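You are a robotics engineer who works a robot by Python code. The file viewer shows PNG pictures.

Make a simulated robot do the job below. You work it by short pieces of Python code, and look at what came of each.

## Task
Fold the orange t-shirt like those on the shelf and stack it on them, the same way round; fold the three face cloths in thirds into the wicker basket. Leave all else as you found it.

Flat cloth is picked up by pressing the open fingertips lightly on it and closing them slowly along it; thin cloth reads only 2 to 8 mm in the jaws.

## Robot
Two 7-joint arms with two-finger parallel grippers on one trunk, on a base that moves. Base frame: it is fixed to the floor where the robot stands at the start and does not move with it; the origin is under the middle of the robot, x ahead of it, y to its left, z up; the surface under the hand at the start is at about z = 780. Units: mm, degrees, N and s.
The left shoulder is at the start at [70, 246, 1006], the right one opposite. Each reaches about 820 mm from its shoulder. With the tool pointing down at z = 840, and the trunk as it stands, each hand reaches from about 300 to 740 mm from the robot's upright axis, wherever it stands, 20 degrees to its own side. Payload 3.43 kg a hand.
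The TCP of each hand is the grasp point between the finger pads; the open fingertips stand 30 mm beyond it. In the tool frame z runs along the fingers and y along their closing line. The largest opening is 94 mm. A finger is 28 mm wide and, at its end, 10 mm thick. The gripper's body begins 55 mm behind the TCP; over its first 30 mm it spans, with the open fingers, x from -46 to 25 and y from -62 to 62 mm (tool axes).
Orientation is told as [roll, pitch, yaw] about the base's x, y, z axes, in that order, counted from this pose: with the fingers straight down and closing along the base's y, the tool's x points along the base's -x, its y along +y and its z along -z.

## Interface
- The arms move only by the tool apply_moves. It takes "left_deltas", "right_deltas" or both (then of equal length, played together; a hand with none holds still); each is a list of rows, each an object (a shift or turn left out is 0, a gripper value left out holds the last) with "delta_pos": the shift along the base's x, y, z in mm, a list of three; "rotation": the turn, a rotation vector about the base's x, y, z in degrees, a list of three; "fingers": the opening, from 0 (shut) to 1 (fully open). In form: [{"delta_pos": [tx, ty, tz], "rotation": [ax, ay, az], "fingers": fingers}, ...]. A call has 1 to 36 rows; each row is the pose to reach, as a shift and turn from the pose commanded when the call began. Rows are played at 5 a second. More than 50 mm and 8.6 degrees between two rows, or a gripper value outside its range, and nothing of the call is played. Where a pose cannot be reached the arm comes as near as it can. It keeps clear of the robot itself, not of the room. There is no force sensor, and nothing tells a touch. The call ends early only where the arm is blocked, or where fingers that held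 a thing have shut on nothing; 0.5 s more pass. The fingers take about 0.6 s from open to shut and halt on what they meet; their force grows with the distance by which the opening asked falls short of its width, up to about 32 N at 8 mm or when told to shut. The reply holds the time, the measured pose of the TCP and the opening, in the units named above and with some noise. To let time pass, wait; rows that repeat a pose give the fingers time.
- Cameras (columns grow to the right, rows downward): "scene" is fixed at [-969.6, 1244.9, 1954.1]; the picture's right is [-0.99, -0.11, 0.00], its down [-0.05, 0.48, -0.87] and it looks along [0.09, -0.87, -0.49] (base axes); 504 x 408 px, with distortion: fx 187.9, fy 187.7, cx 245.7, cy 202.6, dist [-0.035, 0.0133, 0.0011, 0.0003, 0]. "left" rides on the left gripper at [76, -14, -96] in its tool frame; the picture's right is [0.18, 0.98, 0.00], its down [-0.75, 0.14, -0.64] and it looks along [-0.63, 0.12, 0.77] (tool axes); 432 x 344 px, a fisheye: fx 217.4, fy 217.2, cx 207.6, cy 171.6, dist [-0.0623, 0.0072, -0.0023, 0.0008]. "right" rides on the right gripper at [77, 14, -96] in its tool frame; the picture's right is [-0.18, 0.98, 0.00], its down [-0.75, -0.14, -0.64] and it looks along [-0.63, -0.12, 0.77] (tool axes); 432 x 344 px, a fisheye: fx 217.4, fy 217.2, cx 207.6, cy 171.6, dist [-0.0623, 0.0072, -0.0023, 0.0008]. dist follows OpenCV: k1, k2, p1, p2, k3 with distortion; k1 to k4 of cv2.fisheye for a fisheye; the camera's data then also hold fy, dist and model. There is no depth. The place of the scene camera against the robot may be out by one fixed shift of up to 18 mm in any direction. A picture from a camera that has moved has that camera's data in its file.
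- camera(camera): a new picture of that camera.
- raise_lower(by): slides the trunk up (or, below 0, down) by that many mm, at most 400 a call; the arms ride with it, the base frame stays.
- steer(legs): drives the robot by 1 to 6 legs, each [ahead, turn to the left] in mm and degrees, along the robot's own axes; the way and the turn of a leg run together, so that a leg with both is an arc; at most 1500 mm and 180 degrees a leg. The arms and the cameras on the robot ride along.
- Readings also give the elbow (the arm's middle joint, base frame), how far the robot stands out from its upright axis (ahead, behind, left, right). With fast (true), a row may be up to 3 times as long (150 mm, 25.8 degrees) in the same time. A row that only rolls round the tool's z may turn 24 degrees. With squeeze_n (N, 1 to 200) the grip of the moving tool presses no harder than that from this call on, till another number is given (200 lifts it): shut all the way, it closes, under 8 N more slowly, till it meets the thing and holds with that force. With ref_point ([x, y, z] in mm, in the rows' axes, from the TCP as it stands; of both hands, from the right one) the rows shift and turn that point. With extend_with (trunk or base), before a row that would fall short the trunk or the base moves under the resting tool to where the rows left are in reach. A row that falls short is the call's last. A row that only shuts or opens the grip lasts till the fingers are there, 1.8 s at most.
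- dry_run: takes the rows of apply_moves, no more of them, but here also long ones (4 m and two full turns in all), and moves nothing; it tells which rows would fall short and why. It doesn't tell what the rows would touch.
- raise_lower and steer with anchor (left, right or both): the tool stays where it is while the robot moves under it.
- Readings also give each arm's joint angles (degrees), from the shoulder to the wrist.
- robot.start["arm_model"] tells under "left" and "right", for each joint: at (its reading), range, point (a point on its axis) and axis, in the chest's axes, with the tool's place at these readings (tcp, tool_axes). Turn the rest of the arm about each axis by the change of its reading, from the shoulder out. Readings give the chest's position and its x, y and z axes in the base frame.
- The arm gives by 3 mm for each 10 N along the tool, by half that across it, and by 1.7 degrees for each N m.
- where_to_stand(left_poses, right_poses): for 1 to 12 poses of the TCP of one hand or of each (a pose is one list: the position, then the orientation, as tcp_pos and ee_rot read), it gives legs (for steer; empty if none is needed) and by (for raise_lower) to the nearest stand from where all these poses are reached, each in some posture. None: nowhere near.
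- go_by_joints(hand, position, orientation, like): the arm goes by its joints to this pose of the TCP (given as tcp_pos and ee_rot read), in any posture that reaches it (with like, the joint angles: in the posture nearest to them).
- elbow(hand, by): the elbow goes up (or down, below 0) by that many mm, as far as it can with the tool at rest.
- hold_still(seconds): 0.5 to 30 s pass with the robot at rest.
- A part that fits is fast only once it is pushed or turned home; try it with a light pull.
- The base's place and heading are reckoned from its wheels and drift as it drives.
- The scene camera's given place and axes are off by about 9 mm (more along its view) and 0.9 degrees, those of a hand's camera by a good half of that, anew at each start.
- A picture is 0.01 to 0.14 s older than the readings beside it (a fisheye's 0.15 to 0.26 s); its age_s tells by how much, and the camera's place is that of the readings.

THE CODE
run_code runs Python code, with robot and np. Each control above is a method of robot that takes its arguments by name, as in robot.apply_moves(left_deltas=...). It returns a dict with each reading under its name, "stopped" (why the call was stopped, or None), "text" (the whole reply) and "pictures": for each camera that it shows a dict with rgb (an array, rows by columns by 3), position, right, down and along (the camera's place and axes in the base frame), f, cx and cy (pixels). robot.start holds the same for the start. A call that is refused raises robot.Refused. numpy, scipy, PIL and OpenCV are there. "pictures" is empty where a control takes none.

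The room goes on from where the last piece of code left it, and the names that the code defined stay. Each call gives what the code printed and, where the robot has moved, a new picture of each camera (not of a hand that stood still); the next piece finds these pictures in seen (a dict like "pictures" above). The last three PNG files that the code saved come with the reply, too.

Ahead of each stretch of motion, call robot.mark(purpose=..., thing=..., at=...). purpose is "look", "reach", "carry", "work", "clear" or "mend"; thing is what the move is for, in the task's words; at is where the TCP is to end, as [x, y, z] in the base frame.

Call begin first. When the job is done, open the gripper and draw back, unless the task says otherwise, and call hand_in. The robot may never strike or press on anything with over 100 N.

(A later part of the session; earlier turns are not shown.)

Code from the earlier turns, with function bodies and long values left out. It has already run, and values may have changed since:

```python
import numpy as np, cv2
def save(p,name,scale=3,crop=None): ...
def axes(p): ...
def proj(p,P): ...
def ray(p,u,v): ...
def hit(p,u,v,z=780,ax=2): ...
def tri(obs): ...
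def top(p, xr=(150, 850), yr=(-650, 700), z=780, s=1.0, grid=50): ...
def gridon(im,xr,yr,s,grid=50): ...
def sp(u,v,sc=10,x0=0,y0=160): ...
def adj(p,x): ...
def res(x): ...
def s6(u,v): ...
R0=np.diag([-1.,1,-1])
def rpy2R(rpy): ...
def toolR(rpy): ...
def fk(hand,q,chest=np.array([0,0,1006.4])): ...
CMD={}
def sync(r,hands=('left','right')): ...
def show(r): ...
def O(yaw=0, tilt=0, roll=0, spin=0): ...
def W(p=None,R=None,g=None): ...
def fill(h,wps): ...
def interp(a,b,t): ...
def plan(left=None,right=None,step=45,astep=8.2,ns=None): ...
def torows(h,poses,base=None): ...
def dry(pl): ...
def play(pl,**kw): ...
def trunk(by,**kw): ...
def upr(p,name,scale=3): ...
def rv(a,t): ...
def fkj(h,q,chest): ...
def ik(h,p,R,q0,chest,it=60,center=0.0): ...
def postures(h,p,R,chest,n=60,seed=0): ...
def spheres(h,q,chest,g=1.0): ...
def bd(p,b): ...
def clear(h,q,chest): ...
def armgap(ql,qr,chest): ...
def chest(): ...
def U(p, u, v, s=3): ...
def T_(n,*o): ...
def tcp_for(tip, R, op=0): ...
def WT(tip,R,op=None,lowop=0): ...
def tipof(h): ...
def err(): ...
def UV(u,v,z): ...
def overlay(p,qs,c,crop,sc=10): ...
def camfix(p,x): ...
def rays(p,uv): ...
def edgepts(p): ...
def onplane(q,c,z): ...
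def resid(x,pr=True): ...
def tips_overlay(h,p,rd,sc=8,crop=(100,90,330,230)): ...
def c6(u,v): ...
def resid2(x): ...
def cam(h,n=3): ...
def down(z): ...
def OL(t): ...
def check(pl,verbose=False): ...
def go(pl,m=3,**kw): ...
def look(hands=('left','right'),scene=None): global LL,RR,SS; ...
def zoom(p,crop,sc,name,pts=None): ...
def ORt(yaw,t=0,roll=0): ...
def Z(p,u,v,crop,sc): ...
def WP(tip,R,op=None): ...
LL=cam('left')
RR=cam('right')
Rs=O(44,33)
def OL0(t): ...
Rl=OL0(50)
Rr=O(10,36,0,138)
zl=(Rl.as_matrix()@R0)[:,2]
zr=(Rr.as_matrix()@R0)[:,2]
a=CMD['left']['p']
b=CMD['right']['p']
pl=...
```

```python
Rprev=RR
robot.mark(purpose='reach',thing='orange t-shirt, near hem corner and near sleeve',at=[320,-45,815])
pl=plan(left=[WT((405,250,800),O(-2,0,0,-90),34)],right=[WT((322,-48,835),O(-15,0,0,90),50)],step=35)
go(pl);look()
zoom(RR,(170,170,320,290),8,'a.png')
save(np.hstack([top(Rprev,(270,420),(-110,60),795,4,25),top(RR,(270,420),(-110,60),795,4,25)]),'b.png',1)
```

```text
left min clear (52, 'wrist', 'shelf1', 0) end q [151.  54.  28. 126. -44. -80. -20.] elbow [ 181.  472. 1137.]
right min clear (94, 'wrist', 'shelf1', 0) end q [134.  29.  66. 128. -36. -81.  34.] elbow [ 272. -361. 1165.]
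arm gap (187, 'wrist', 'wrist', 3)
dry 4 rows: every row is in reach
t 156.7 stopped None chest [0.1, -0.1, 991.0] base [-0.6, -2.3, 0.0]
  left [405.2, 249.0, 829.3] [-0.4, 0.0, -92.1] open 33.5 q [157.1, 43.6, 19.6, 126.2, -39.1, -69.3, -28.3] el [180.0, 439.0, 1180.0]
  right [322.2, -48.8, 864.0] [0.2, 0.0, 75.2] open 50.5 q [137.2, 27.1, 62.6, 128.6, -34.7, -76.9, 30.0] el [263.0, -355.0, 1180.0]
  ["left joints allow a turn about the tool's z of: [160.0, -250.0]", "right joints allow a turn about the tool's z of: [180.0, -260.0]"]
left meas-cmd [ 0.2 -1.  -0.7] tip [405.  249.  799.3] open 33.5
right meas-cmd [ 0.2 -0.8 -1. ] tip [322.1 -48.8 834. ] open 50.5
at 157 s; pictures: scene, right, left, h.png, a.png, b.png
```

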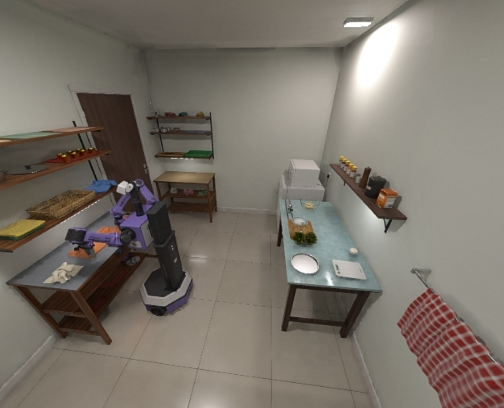

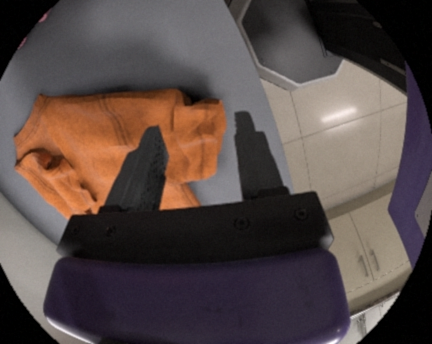

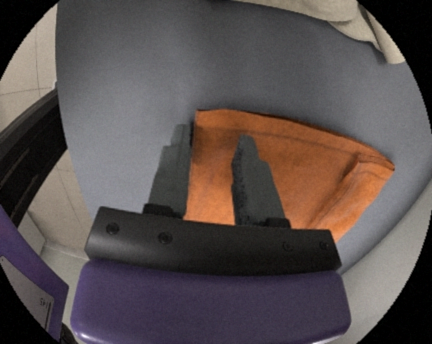

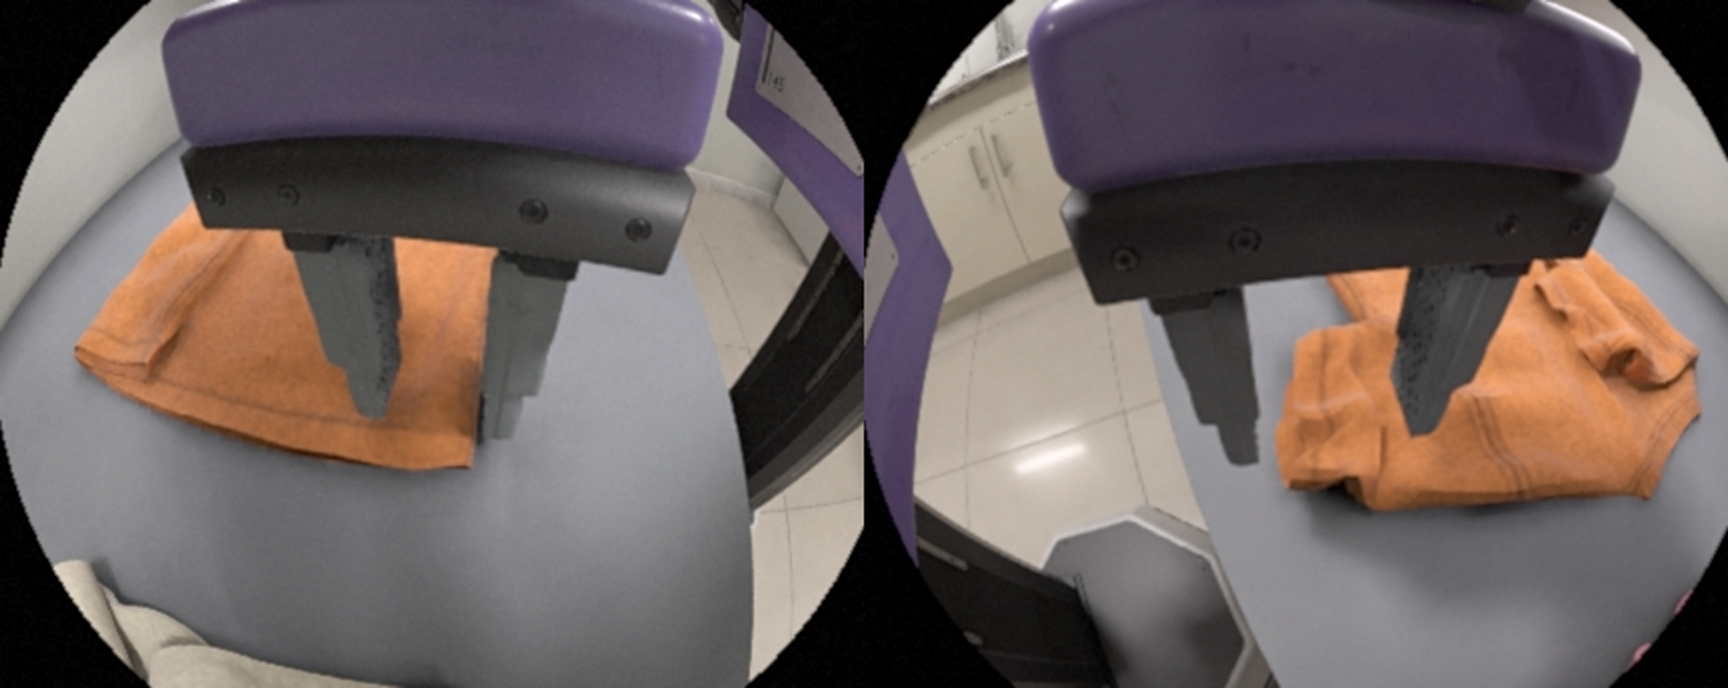

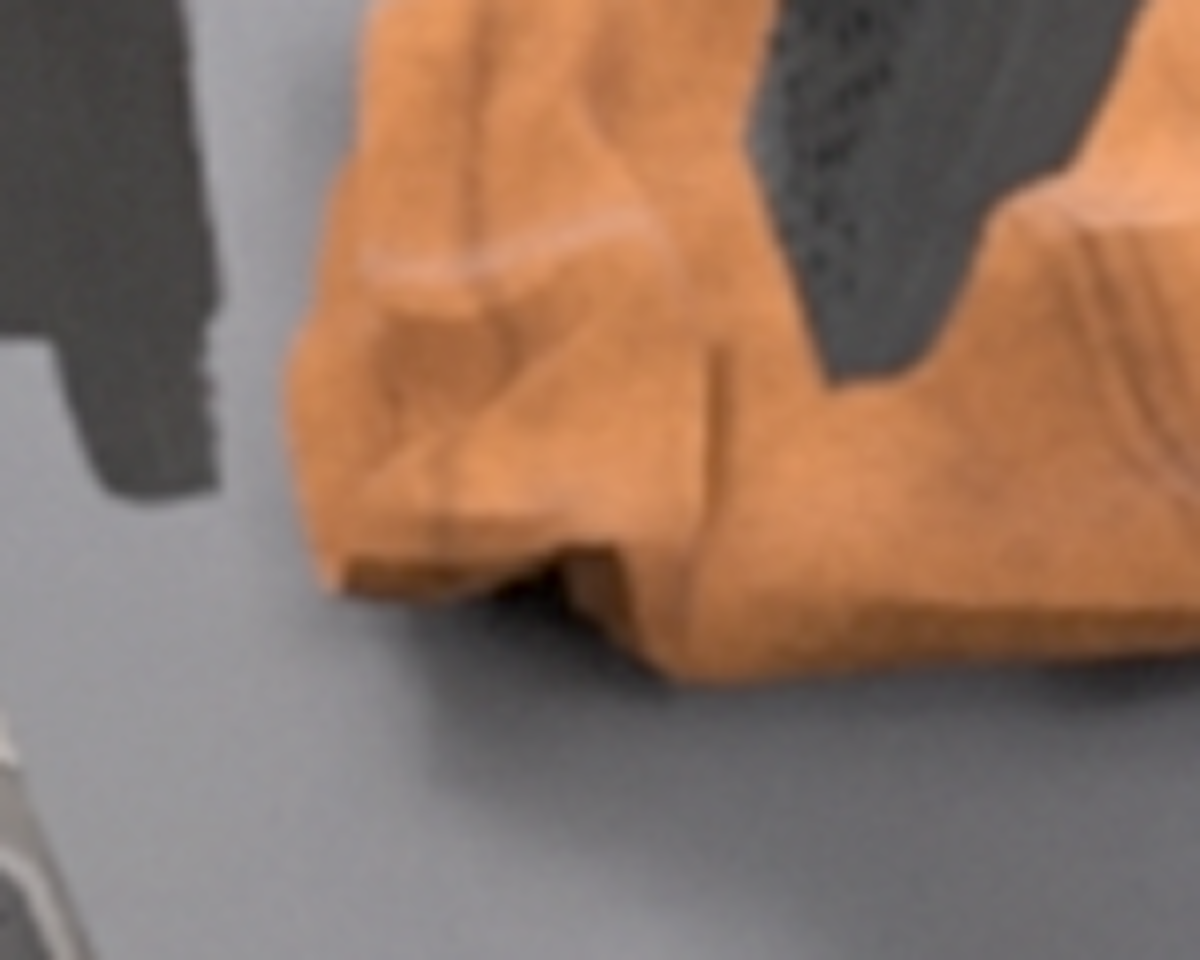

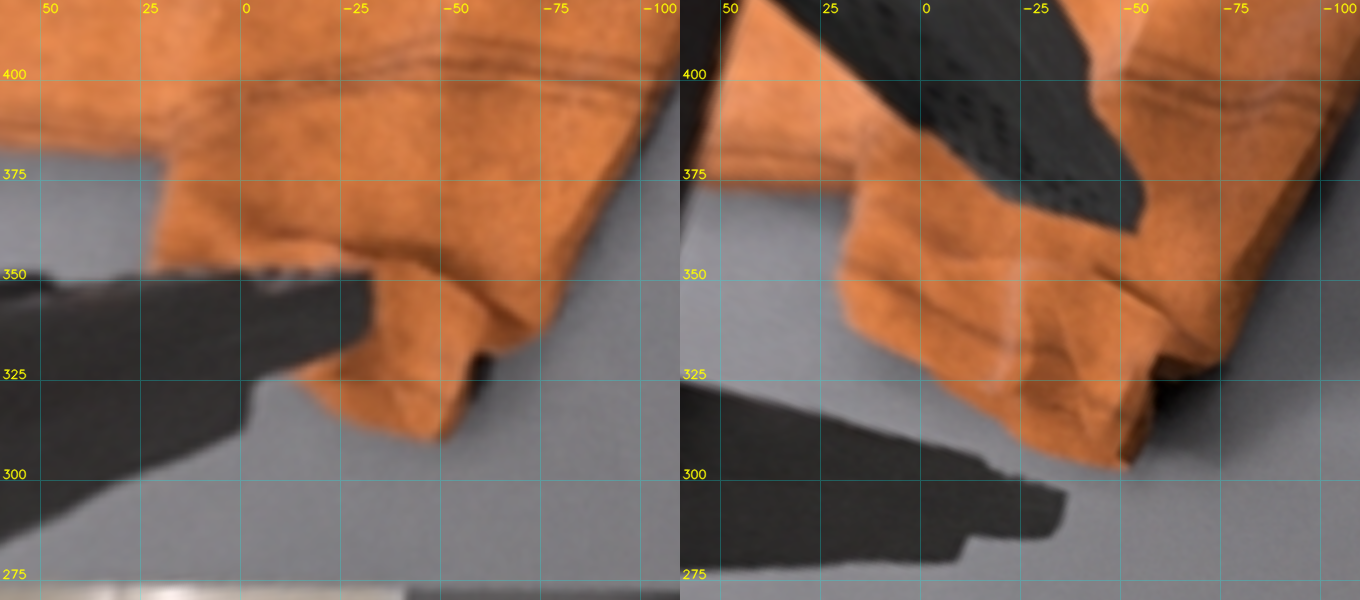

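```python
robot.mark(purpose='work',thing='orange t-shirt, pinch the near hem corner and near sleeve',at=[324,-44,811])
Rl=O(-2,0,0,-90);Rr=ORt(-20);nd=np.array([np.cos(np.radians(-20)),np.sin(np.radians(-20))]);gs=np.array([312.5,-39.5])
pl=plan(left=[WT((403,250,790),Rl,32),WT((403,250,780.3),Rl,32),WT((416,249.5,780.3),Rl,6),W(g=0)],
        right=[WT(np.r_[gs,792],Rr,30),WT(np.r_[gs,780.3],Rr,30),WT(np.r_[gs+12*nd,780.3],Rr,6),W(g=0)],ns=[2,2,6,1],step=25)
go(pl);look()
```

```text
left min clear (83, 'body', 'table', 3) end q [139.  58.  38. 124. -50. -84. -16.] elbow [ 197.  483. 1101.]
right min clear (83, 'body', 'table', 3) end q [124.  26.  64. 129. -49. -76.  42.] elbow [ 301. -351. 1133.]
arm gap (179, 'wrist', 'wrist', 1)
dry 11 rows: every row is in reach
t 159.2 stopped None chest [-2.2, -0.0, 991.0] base [-0.7, -2.3, 0.0]
  left [413.4, 249.1, 812.4] [-0.5, -0.2, -92.2] open 2.7 q [152.3, 43.0, 20.6, 124.0, -41.4, -67.1, -29.0] el [196.0, 436.0, 1172.0]
  right [321.2, -43.3, 812.7] [0.0, -0.3, 69.9] open 2.4 q [133.3, 22.2, 57.5, 129.2, -44.7, -67.3, 35.8] el [283.0, -332.0, 1170.0]
  ["left joints allow a turn about the tool's z of: [160.0, -260.0]", "right joints allow a turn about the tool's z of: [200.0, -260.0]"]
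left meas-cmd [-2.6 -0.4  2.1] tip [413.1 249.  782.4] open 2.7
right meas-cmd [-2.6  0.3  2.4] tip [321.3 -43.2 782.7] open 2.4
at 159 s; pictures: scene, right, left, h.png
```

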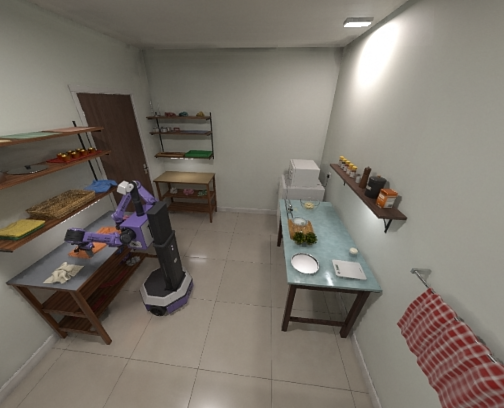

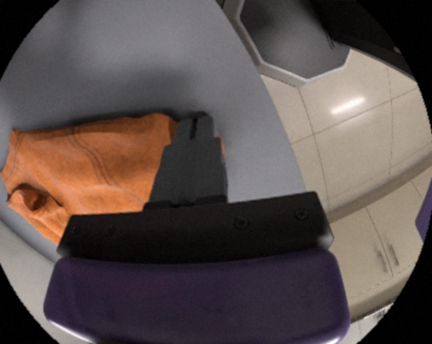

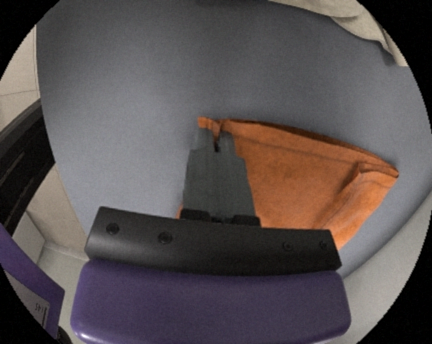

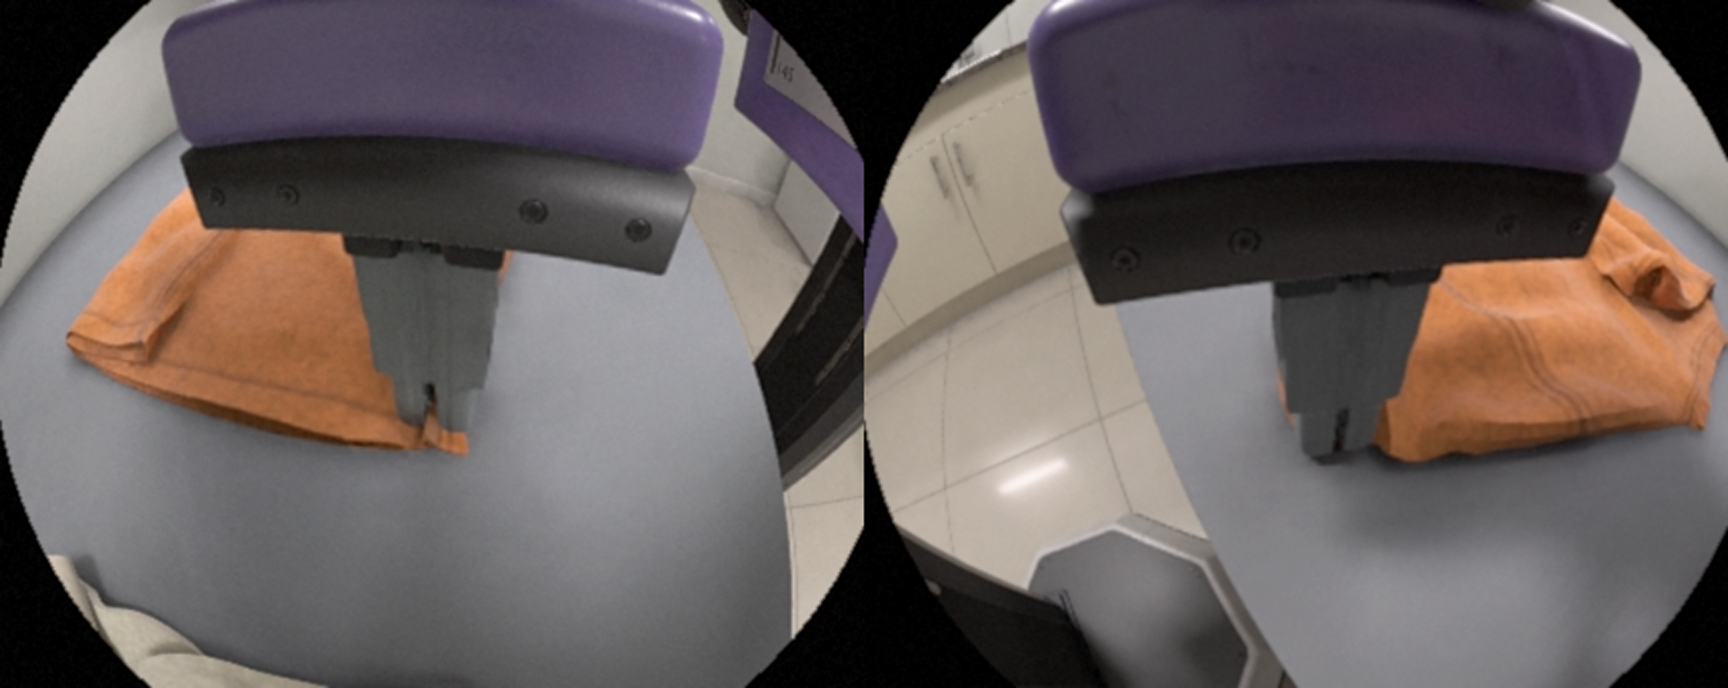

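```python
def OLn(t): return O(-2,t,0,-90)
robot.mark(purpose='work',thing='orange t-shirt, fold the near side in',at=[540,-70,845])
pl=plan(left=[WT((414,250,790),OLn(-2)),WT((420,250,801),OLn(-10)),WT((445,250,820),OLn(-25)),WT((468,251,816),OLn(-37)),WT((482,251,802),OLn(-46))],
        right=[WT((298,-54,800),ORt(-22,2,0)),WT((350,-60,852),ORt(-14,4,6)),WT((430,-63,880),ORt(0,4,16)),WT((492,-63,846),ORt(12,2,24)),WT((535,-62,814),ORt(20,-14,24))],step=30)
go(pl);look(scene=(30,205,130,290))
save(np.vstack([top(LL,(400,680),(-190,330),790,2.5,25),top(RR,(400,680),(-190,330),790,2.5,25)]),'b.png',1)
```

```text
left min clear (16, 'wrist', 'shelf1', 7) end q [ 115.   14.   25.   59.   31. -139.  -25.] elbow [ 335.  306. 1089.]
right min clear (-3, 'wrist', 'shelf1', 10) end q [ 103.   22.   73.   66.  -13. -107.  -34.] elbow [ 342. -328. 1044.]
arm gap (193, 'wrist', 'wrist', 0)
dry 14 rows: every row is in reach
Traceback (most recent call last):
  File "code66", line 6, in <module>
    go(pl);look(scene=(30,205,130,290))
    ~~^^^^
  File "code26", line 18, in go
    if c<m or not d: raise RuntimeError('not played: clearance %s, dry %s'%(c,d))
                     ^^^^^^^^^^^^^^^^^^^^^^^^^^^^^^^^^^^^^^^^^^^^^^^^^^^^^^^^^^^^
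RuntimeError: not played: clearance -3, dry True
at 159 s; pictures: scene
```

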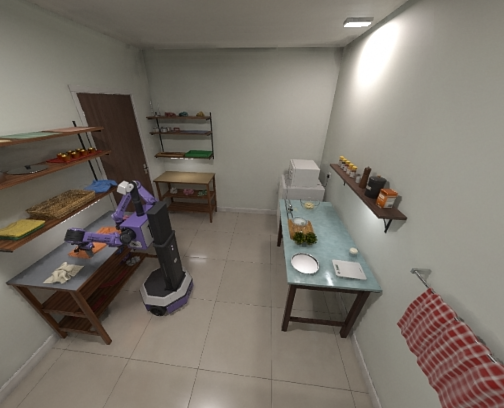

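```python
pl=plan(left=[WT((414,250,790),OLn(-2)),WT((420,250,801),OLn(-10)),WT((445,250,820),OLn(-25)),WT((468,251,816),OLn(-37)),WT((482,251,802),OLn(-46))],
        right=[WT((298,-54,800),ORt(-22,2,0)),WT((350,-60,852),ORt(-14,4,6)),WT((430,-63,876),ORt(0,4,17)),WT((492,-63,836),ORt(12,4,26)),WT((535,-62,810),ORt(20,-12,26))],step=30)
go(pl);look(scene=(30,205,130,290))
save(np.vstack([top(LL,(400,680),(-190,330),790,2.5,25),top(RR,(400,680),(-190,330),790,2.5,25)]),'b.png',1)
```

```text
left min clear (16, 'wrist', 'shelf1', 7) end q [ 115.   14.   25.   59.   31. -139.  -25.] elbow [ 335.  306. 1089.]
right min clear (8, 'wrist', 'shelf1', 11) end q [ 102.   24.   74.   68.  -15. -103.  -36.] elbow [ 339. -339. 1040.]
arm gap (193, 'wrist', 'wrist', 0)
dry 14 rows: every row is in reach
t 162.9 stopped None chest [0.1, -0.0, 990.2] base [-0.6, -2.3, 0.0]
  left [503.8, 249.8, 829.4] [-46.2, -0.2, -91.8] open 2.7 q [116.1, 14.1, 23.8, 59.6, 31.1, -138.7, -25.8] el [337.0, 305.0, 1091.0]
  right [544.5, -72.8, 844.0] [13.3, -25.5, 104.0] open 2.2 q [104.6, 24.2, 69.7, 69.6, -12.7, -100.2, -38.2] el [339.0, -340.0, 1050.0]
  ["left joints allow a turn about the tool's z of: [180.0, -220.0]", "right joints allow a turn about the tool's z of: [250.0, -180.0]"]
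left meas-cmd [ 0.2 -0.4 -0.6] tip [482.2 250.4 808.6] open 2.7
right meas-cmd [-0.3 -0.4 -0.5] tip [534.8 -62.3 817.6] open 2.2
at 163 s; pictures: scene, right, left, h.png, s.png, b.png
```

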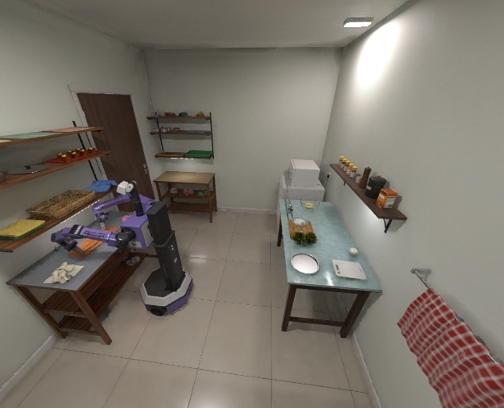

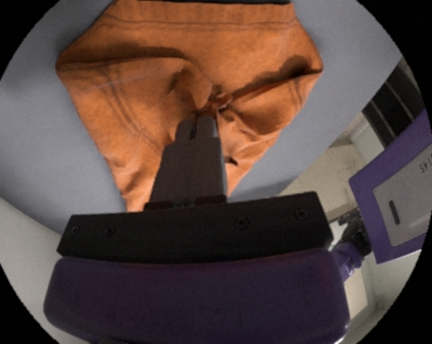

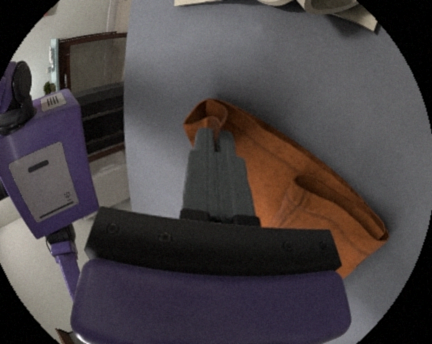

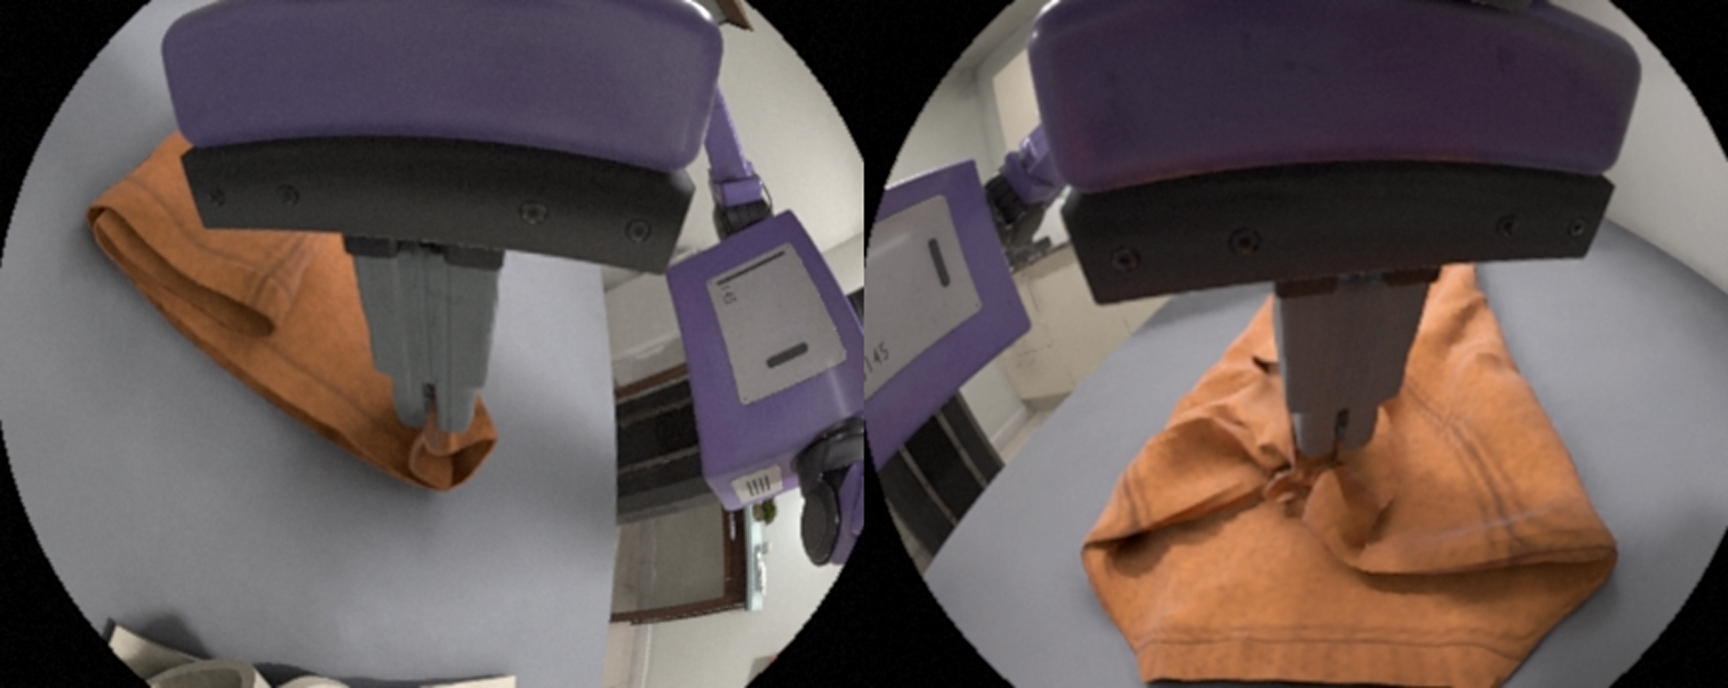

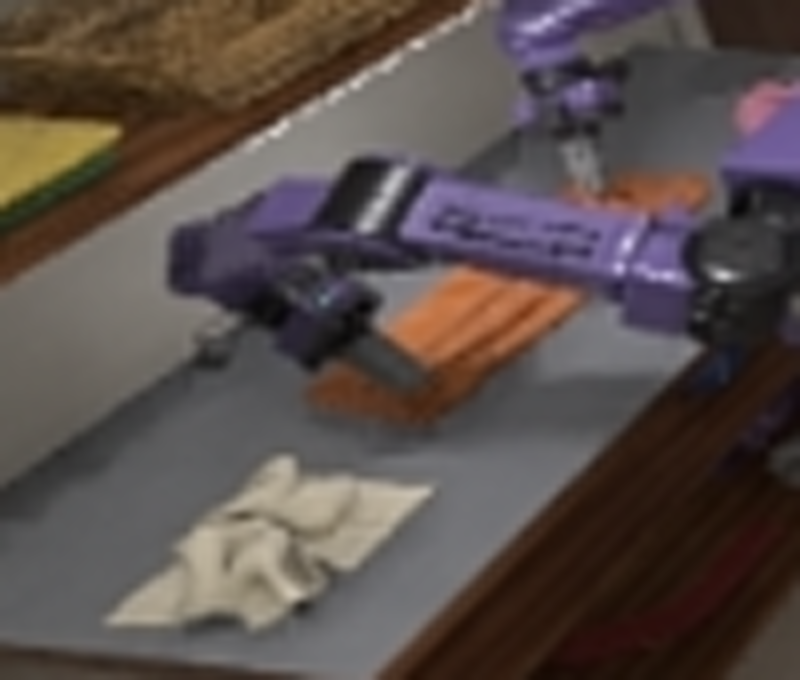

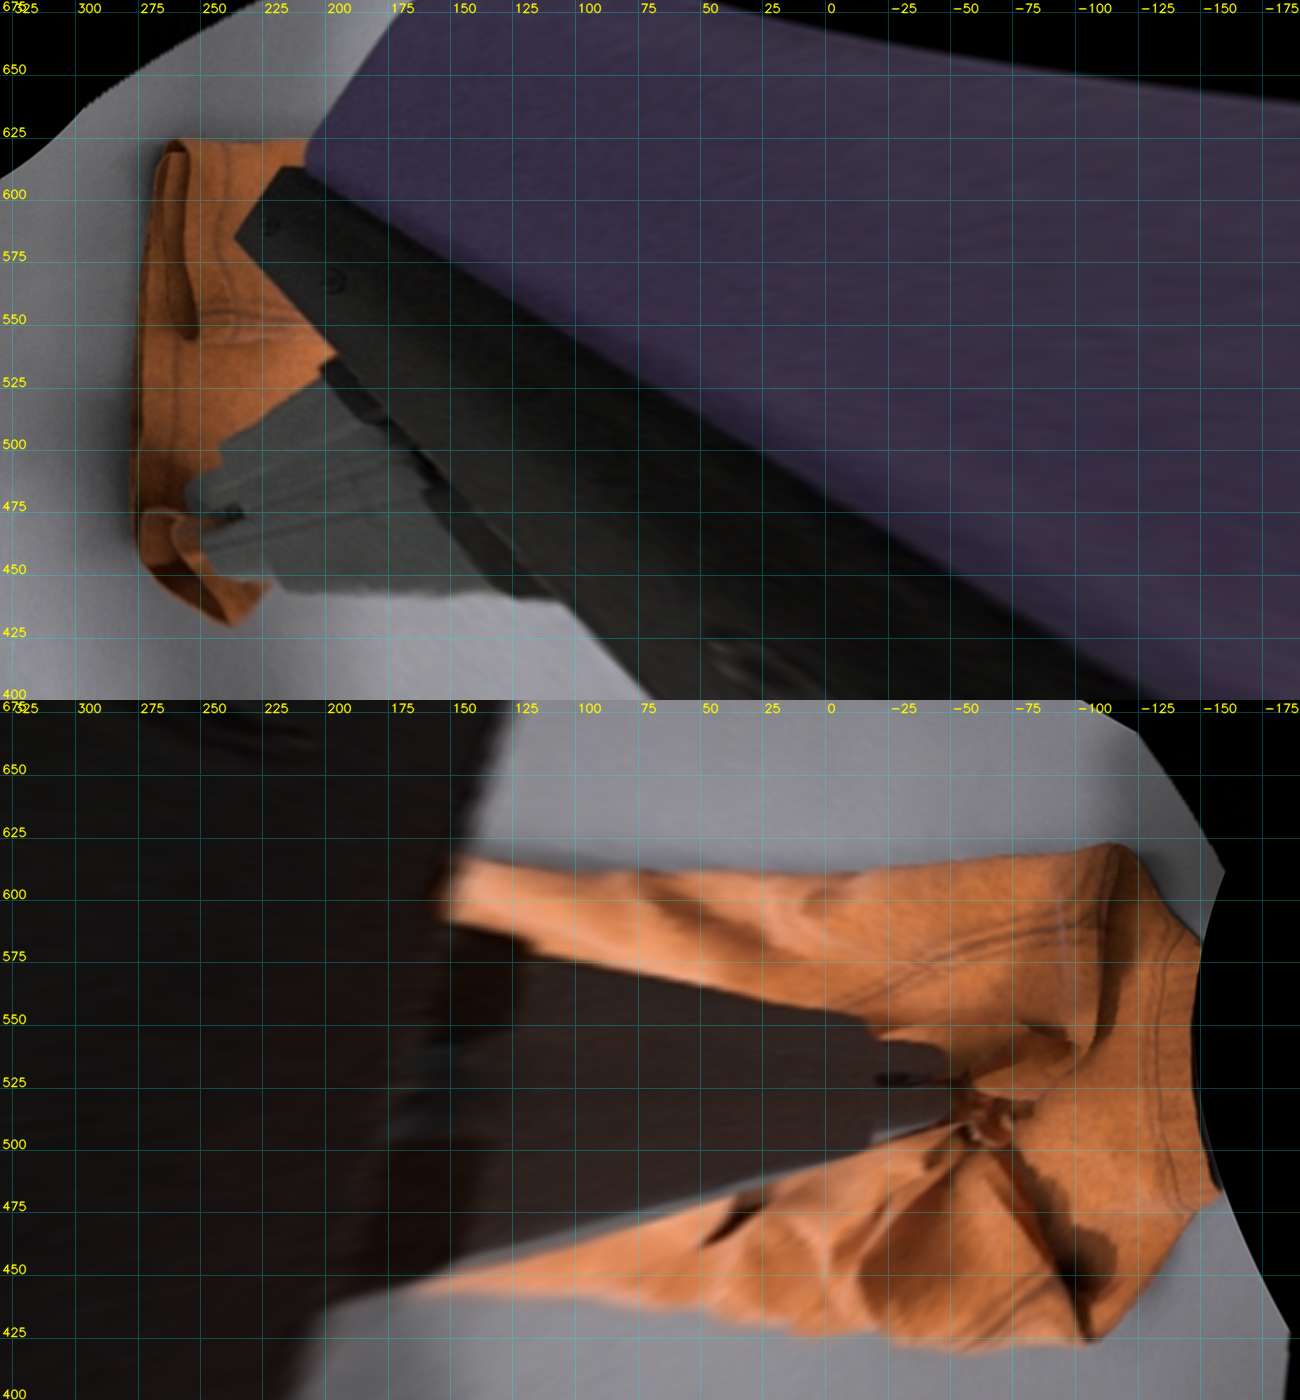

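```python
Rl=OLn(-50);Rr=ORt(20,-14,26)
pl=plan(left=[WT((497,253,795),Rl)],right=[WT((558,-63,803),Rr)],step=12)
go(pl)
robot.mark(purpose='clear',thing='orange t-shirt, near side folded',at=[490,-80,930])
zl=(Rl.as_matrix()@R0)[:,2];zr=(Rr.as_matrix()@R0)[:,2];a=CMD['left']['p'];b=CMD['right']['p']
pl=plan(left=[W(a+[0,0,4],g=20/94),W(a-24*zl+[0,0,4],Rl,24/94),WT((478,262,822),O(0,-18,0,-78),34),WT((458,268,836),O(0,8,0,-50),40),WT((475,272,870),O(0,12,0,-22),44),WT((480,272,885),O(0,12),46)],
        right=[W(b+[4,0,3],g=20/94),W(b-16*zr+[8,0,3],ORt(18,-8,28),24/94),WT((545,-75,832),O(15,14,26,80),34),WT((520,-85,858),O(10,24,14,55),50),WT((490,-85,890),O(5,20,4,25),60),WT((470,-85,910),O(0,14),70)],ns=[2,2,0,0,0,0])
go(pl);look(scene=(30,205,130,290))
save(np.vstack([top(LL,(400,680),(-190,330),790,2.5,25),top(RR,(400,680),(-190,330),790,2.5,25)]),'b.png',1)
```

```text
left min clear (30, 'body', 'table', 2) end q [ 109.    7.   16.   46.   50. -154.  -20.] elbow [ 351.  275. 1059.]
right min clear (31, 'wrist', 'shelf1', 0) end q [ 103.   18.   68.   57.   -7. -106.  -40.] elbow [ 350. -308. 1042.]
arm gap (224, 'wrist', 'body', 0)
dry 3 rows: every row is in reach
t 164.1 stopped None chest [0.0, -0.0, 990.2] base [-0.6, -2.3, 0.0]
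  left [520.5, 251.5, 821.1] [-50.2, -0.2, -92.2] open 2.7 q [108.4, 9.1, 20.4, 45.8, 48.3, -156.1, -16.5] el [352.0, 282.0, 1055.0]
  right [568.6, -73.9, 836.5] [15.5, -25.3, 103.3] open 2.2 q [101.9, 18.1, 69.1, 57.3, -8.1, -107.0, -39.4] el [350.0, -310.0, 1038.0]
  ["left joints allow a turn about the tool's z of: [170.0, -200.0]", "right joints allow a turn about the tool's z of: [240.0, -180.0]"]
left meas-cmd [ 0.5 -0.7 -0.8] tip [497.5 252.3 801.9] open 2.7
right meas-cmd [-0.  -0.8 -1. ] tip [558.  -63.7 810.4] open 2.2
left ik fail row 3 [ 109.   -1.   -2.   39.   74. -164.  -19.]
left min clear (-3, 'fore', 'shelf1', 6) end q [170.  -8.  -8. 116.  29. -51.  -3.] elbow [ 149.  210. 1268.]
right min clear (9, 'wrist', 'shelf1', 7) end q [144.  29.  56. 110. -37. -81.  89.] elbow [ 241. -363. 1195.]
arm gap (213, 'body', 'body', 18)
dry 23 rows: left hand would fall short: row 4 (row 4: joint 6 at its end (1 is at the shoulder); short by 10.0 mm and 1.0 degrees; another posture of the arm reaches the last pose; with extend_with the robot looks for a place from which the rows are in reach)
Traceback (most recent call last):
  File "code68", line 9, in <module>
    go(pl);look(scene=(30,205,130,290))
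    ~~^^^^
  File "code26", line 18, in go
    if c<m or not d: raise RuntimeError('not played: clearance %s, dry %s'%(c,d))
                     ^^^^^^^^^^^^^^^^^^^^^^^^^^^^^^^^^^^^^^^^^^^^^^^^^^^^^^^^^^^^
RuntimeError: not played: clearance -3, dry False
at 164 s; pictures: scene, right, left
```

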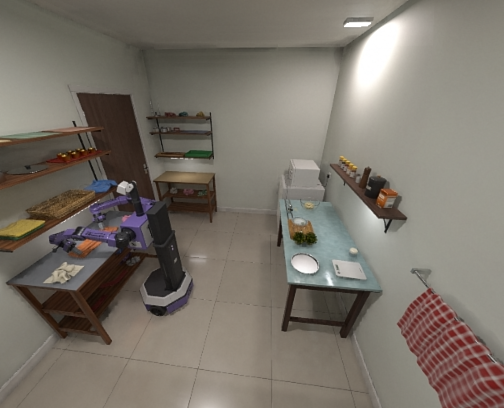

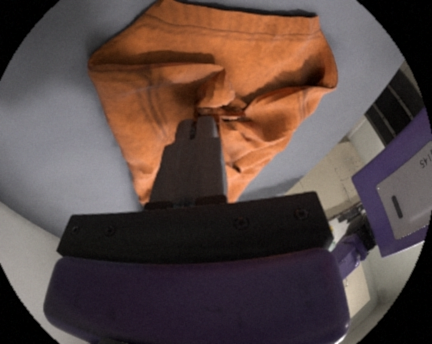

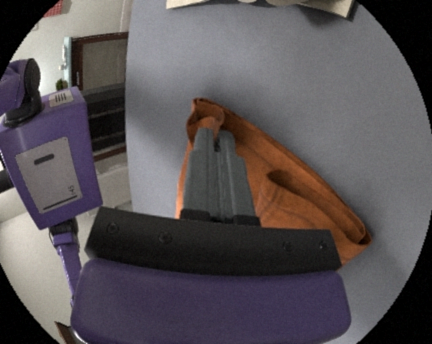

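```python
r=robot.elbow(hand='left',by=-45);show(r);err()
pl=plan(left=[W(a+[0,0,4],OLn(-48),20/94),W(a-18*zl+[0,0,6],OLn(-42),24/94),WT((478,262,822),O(0,-18,0,-78),34),WT((458,268,836),O(0,8,0,-50),40),WT((475,272,870),O(0,12,0,-22),44),WT((480,272,885),O(0,12),46)],
        right=[W(b+[4,0,3],g=20/94),W(b-16*zr+[8,0,3],ORt(18,-8,28),24/94),WT((545,-75,832),O(15,14,26,80),34),WT((520,-85,858),O(10,24,14,55),50),WT((490,-85,890),O(5,20,4,25),60),WT((470,-85,910),O(0,14),70)],ns=[2,2,0,0,0,0])
go(pl);look(scene=(30,205,130,290))
save(np.vstack([top(LL,(400,680),(-190,330),790,2.5,25),top(RR,(400,680),(-190,330),790,2.5,25)]),'b.png',1)
```

```text
t 165.2 stopped None chest [0.1, -0.0, 990.2] base [-0.6, -2.3, 0.0]
  left [520.5, 251.3, 820.8] [-50.2, -0.2, -92.2] open 2.7 q [106.0, 13.6, 32.1, 45.8, 44.2, -162.0, -6.6] el [351.0, 299.0, 1045.0]
  right [568.7, -73.9, 836.6] [15.5, -25.3, 103.3] open 2.2 q [101.9, 18.1, 69.1, 57.3, -8.1, -107.0, -39.4] el [350.0, -310.0, 1039.0]
  ['left hand out of reach, approached as far as the arm can: row 1']
left meas-cmd [ 0.5 -0.9 -1.1] tip [497.5 252.1 801.6] open 2.7
right meas-cmd [ 0.1 -0.8 -0.9] tip [558.1 -63.7 810.5] open 2.2
left min clear (-1, 'wrist', 'shelf1', 8) end q [168.  33.  13. 116. -28. -63.  48.] elbow [ 148.  398. 1226.]
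right min clear (9, 'wrist', 'shelf1', 6) end q [144.  29.  56. 110. -37. -81.  89.] elbow [ 241. -363. 1194.]
arm gap (213, 'body', 'body', 17)
dry 22 rows: every row is in reach
Traceback (most recent call last):
  File "code69", line 5, in <module>
    go(pl);look(scene=(30,205,130,290))
    ~~^^^^
  File "code26", line 18, in go
    if c<m or not d: raise RuntimeError('not played: clearance %s, dry %s'%(c,d))
                     ^^^^^^^^^^^^^^^^^^^^^^^^^^^^^^^^^^^^^^^^^^^^^^^^^^^^^^^^^^^^
RuntimeError: not played: clearance -1, dry True
at 165 s; pictures: scene
```

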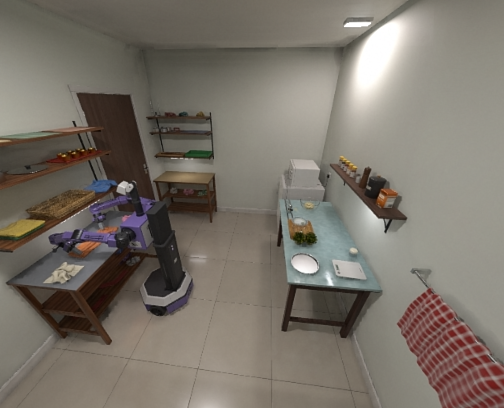

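```python
pl=plan(left=[W(a+[0,0,4],OLn(-48),20/94),W(a-18*zl+[0,0,6],OLn(-42),24/94),WT((480,264,822),O(0,-18,-18,-78),34),WT((458,270,836),O(0,8,-18,-50),40),WT((475,272,870),O(0,12,-6,-22),44),WT((480,272,885),O(0,12),46)],
        right=[W(b+[4,0,3],g=20/94),W(b-16*zr+[8,0,3],ORt(18,-8,28),24/94),WT((545,-75,832),O(15,14,26,80),34),WT((520,-85,858),O(10,24,14,55),50),WT((490,-85,890),O(5,20,4,25),60),WT((470,-85,910),O(0,14),70)],ns=[2,2,0,0,0,0])
go(pl);look(scene=(30,205,130,290))
save(np.vstack([top(LL,(400,680),(-190,330),790,2.5,25),top(RR,(400,680),(-190,330),790,2.5,25)]),'b.png',1)
```

```text
left min clear (8, 'fore', 'shelf1', 5) end q [170.  27.  10. 116. -23. -59.  42.] elbow [ 146.  375. 1240.]
right min clear (9, 'wrist', 'shelf1', 6) end q [144.  28.  56. 110. -37. -81.  89.] elbow [ 240. -362. 1196.]
arm gap (220, 'body', 'body', 18)
dry 21 rows: every row is in reach
t 170.1 stopped None chest [0.0, 0.2, 990.5] base [-0.6, -2.3, 0.0]
  left [473.4, 272.2, 916.3] [-0.3, -12.2, -0.2] open 44.6 q [161.1, 48.9, 26.1, 116.4, -40.2, -77.3, 62.2] el [160.0, 456.0, 1171.0]
  right [462.6, -85.3, 942.1] [0.0, -14.1, -0.2] open 70.2 q [151.5, 23.0, 47.3, 110.7, -31.5, -72.9, 81.4] el [219.0, -339.0, 1223.0]
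  ["left joints allow a turn about the tool's z of: [250.0, -130.0]", "right joints allow a turn about the tool's z of: [120.0, -310.0]"]
left meas-cmd [-0.4  0.2 -1. ] tip [479.7 272.  887. ] open 44.6
right meas-cmd [-0.1 -0.3 -0.4] tip [469.9 -85.3 913. ] open 70.2
at 170 s; pictures: scene, right, left, h.png, s.png, b.png
```

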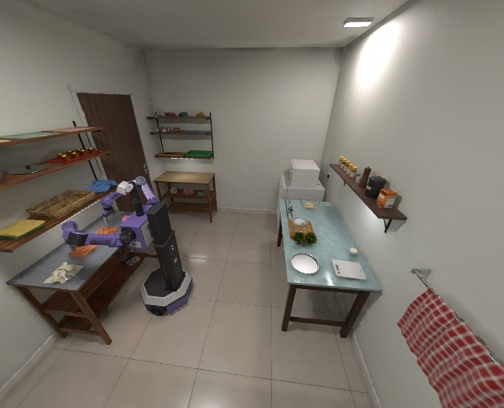

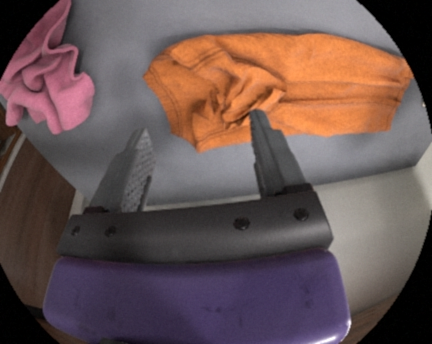

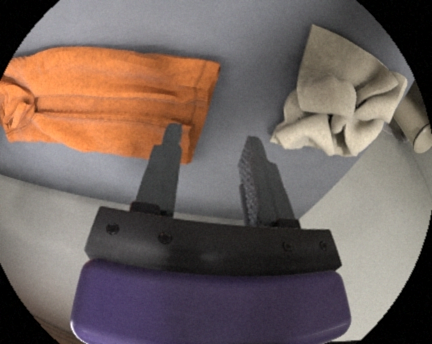

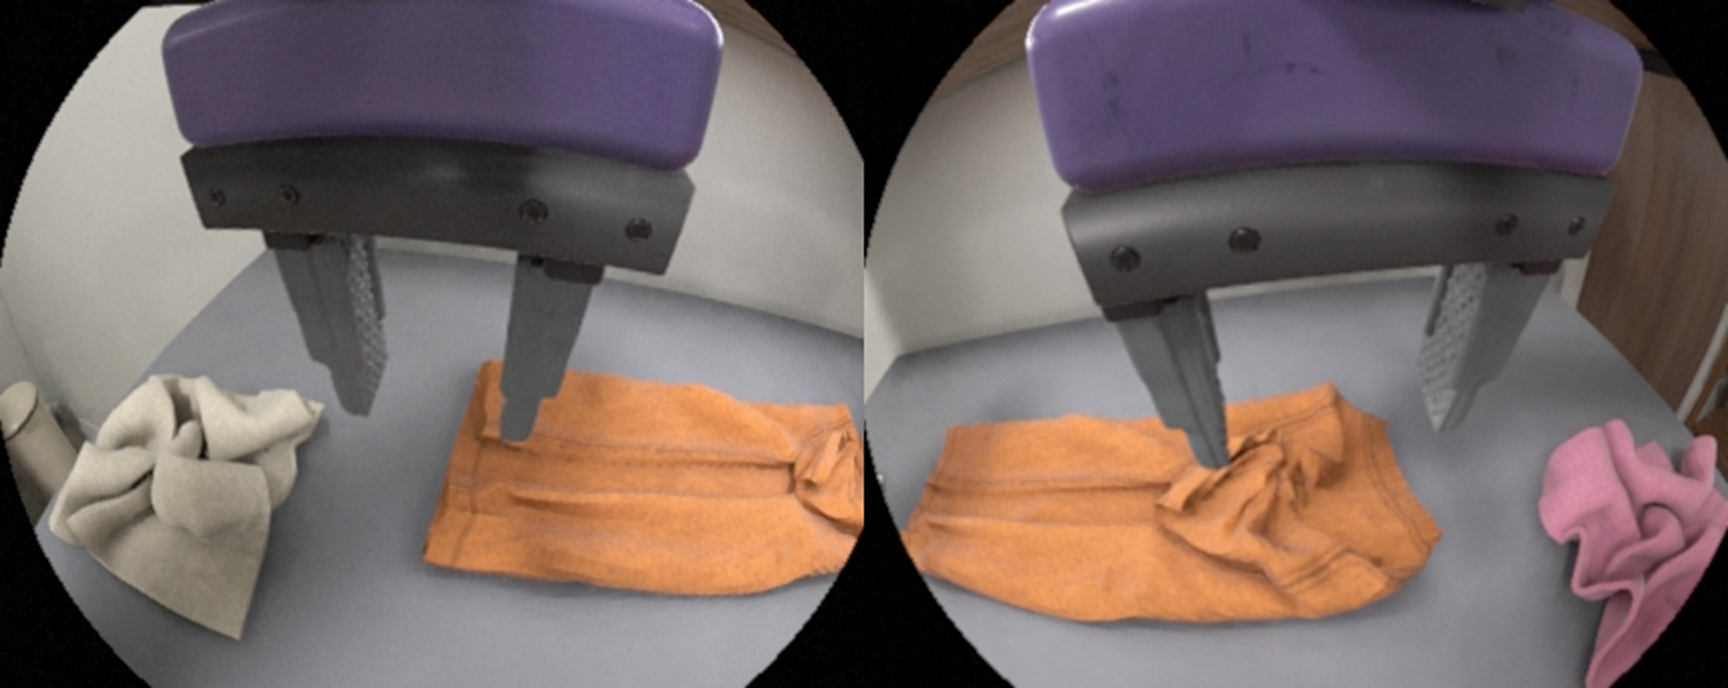

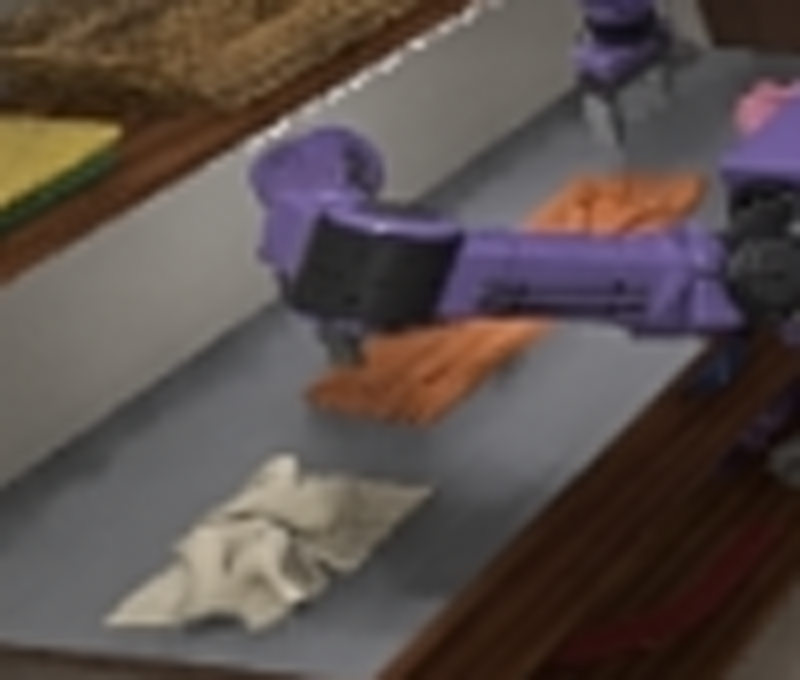

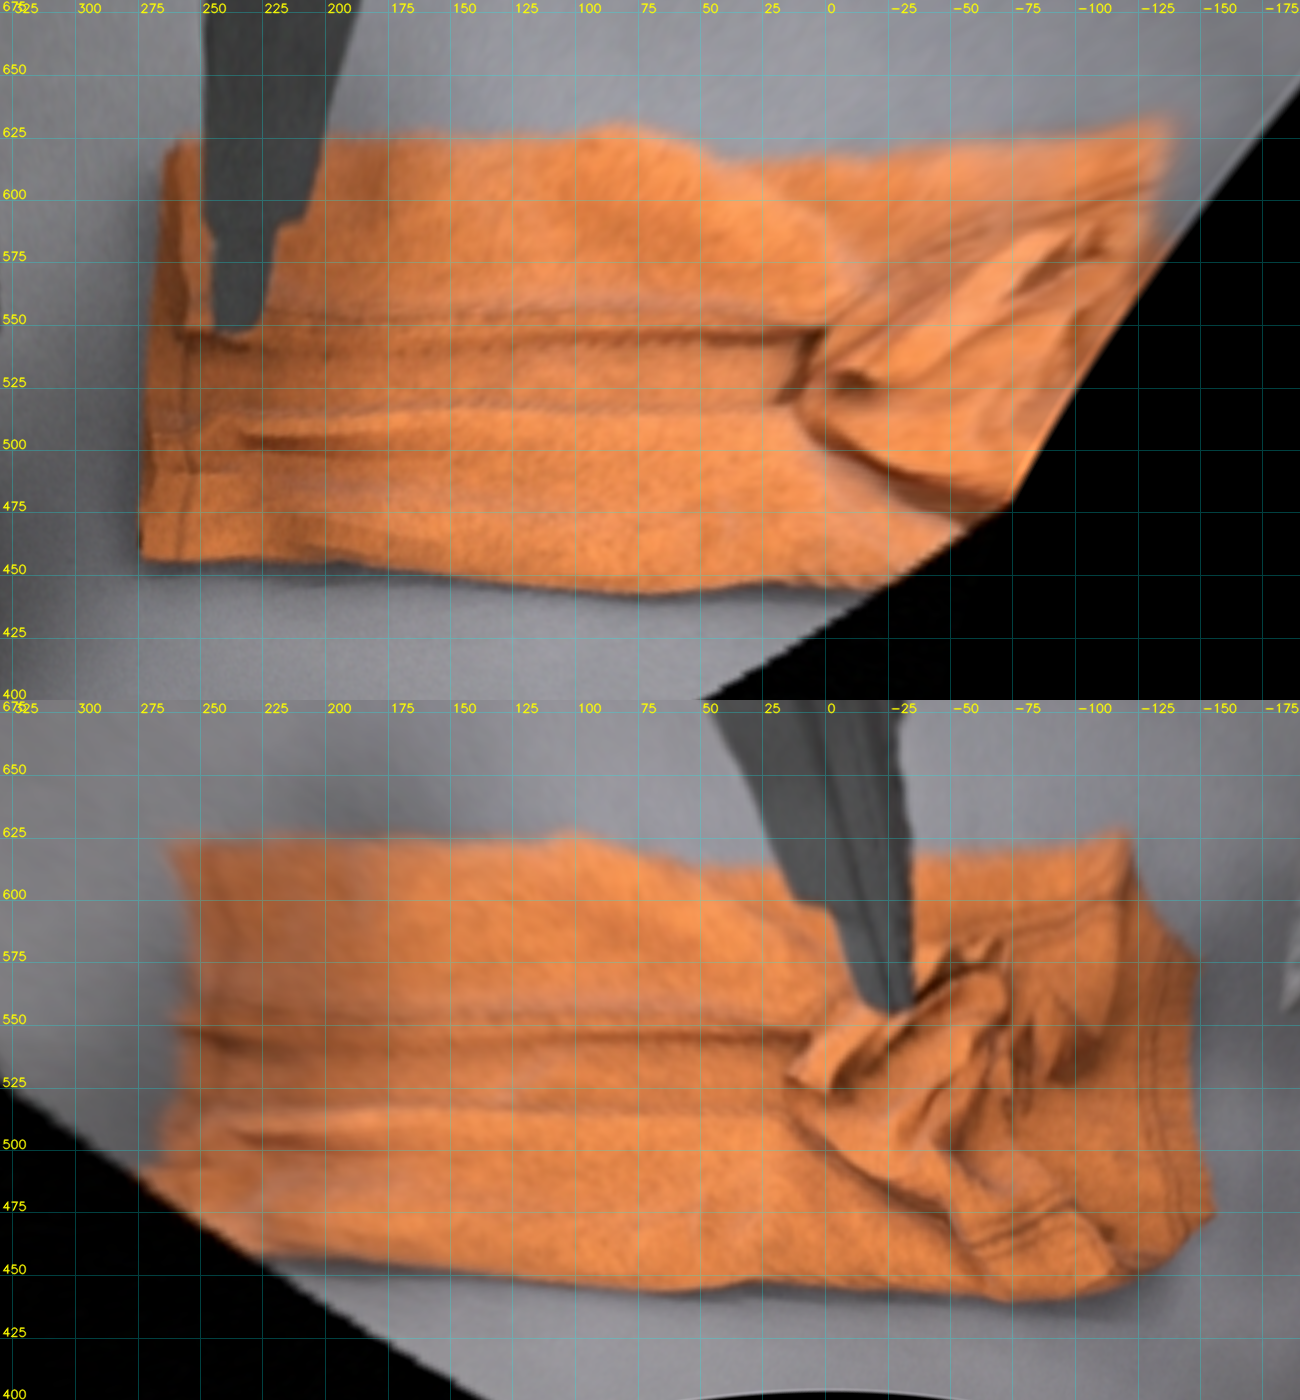

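```python
robot.mark(purpose='reach',thing='orange t-shirt, middle of the hem',at=[530,259,812])
Rl=O(-3,6,-3)
pl=plan(left=[WT((515,262,815),O(-3,10,-2),40),WT((531,259,793),Rl,36)],right=[WT((440,-220,925),O(10,8,10),80),WT((430,-300,930),O(25,8,18),80)],step=35)
go(pl);look(('left',))
save(top(LL,(440,640),(180,330),784,4,25),'b.png',1)
```

```text
left min clear (25, 'wrist', 'shelf1', 2) end q [129.  49.  44. 102. -47. -78.  58.] elbow [ 241.  453. 1104.]
right min clear (43, 'wrist', 'shelf1', 7) end q [ 138.   76.   62.  109.  -19. -115.   47.] elbow [ 144. -521. 1052.]
arm gap (252, 'body', 'body', 0)
dry 8 rows: every row is in reach
t 172.4 stopped None chest [0.0, 0.2, 990.6] base [-0.6, -2.3, 0.0]
  left [528.0, 260.2, 823.6] [-3.4, -6.1, -3.1] open 35.6 q [137.7, 42.0, 31.3, 102.1, -40.3, -68.0, 50.4] el [240.0, 428.0, 1141.0]
  right [430.4, -310.7, 962.4] [18.4, -8.2, 25.0] open 80.2 q [152.4, 73.5, 45.0, 108.8, -17.6, -109.9, 41.2] el [136.0, -518.0, 1072.0]
  ["left joints allow a turn about the tool's z of: [240.0, -190.0]", "right joints allow a turn about the tool's z of: [140.0, -220.0]"]
left meas-cmd [ 0.  -0.5 -1.2] tip [531.1 258.3 793.8] open 35.6
right meas-cmd [ 0.1 -0.6 -0.9] tip [ 430.1 -300.4  934.2] open 80.2
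at 172 s; pictures: scene, right, left, h.png, b.png
```

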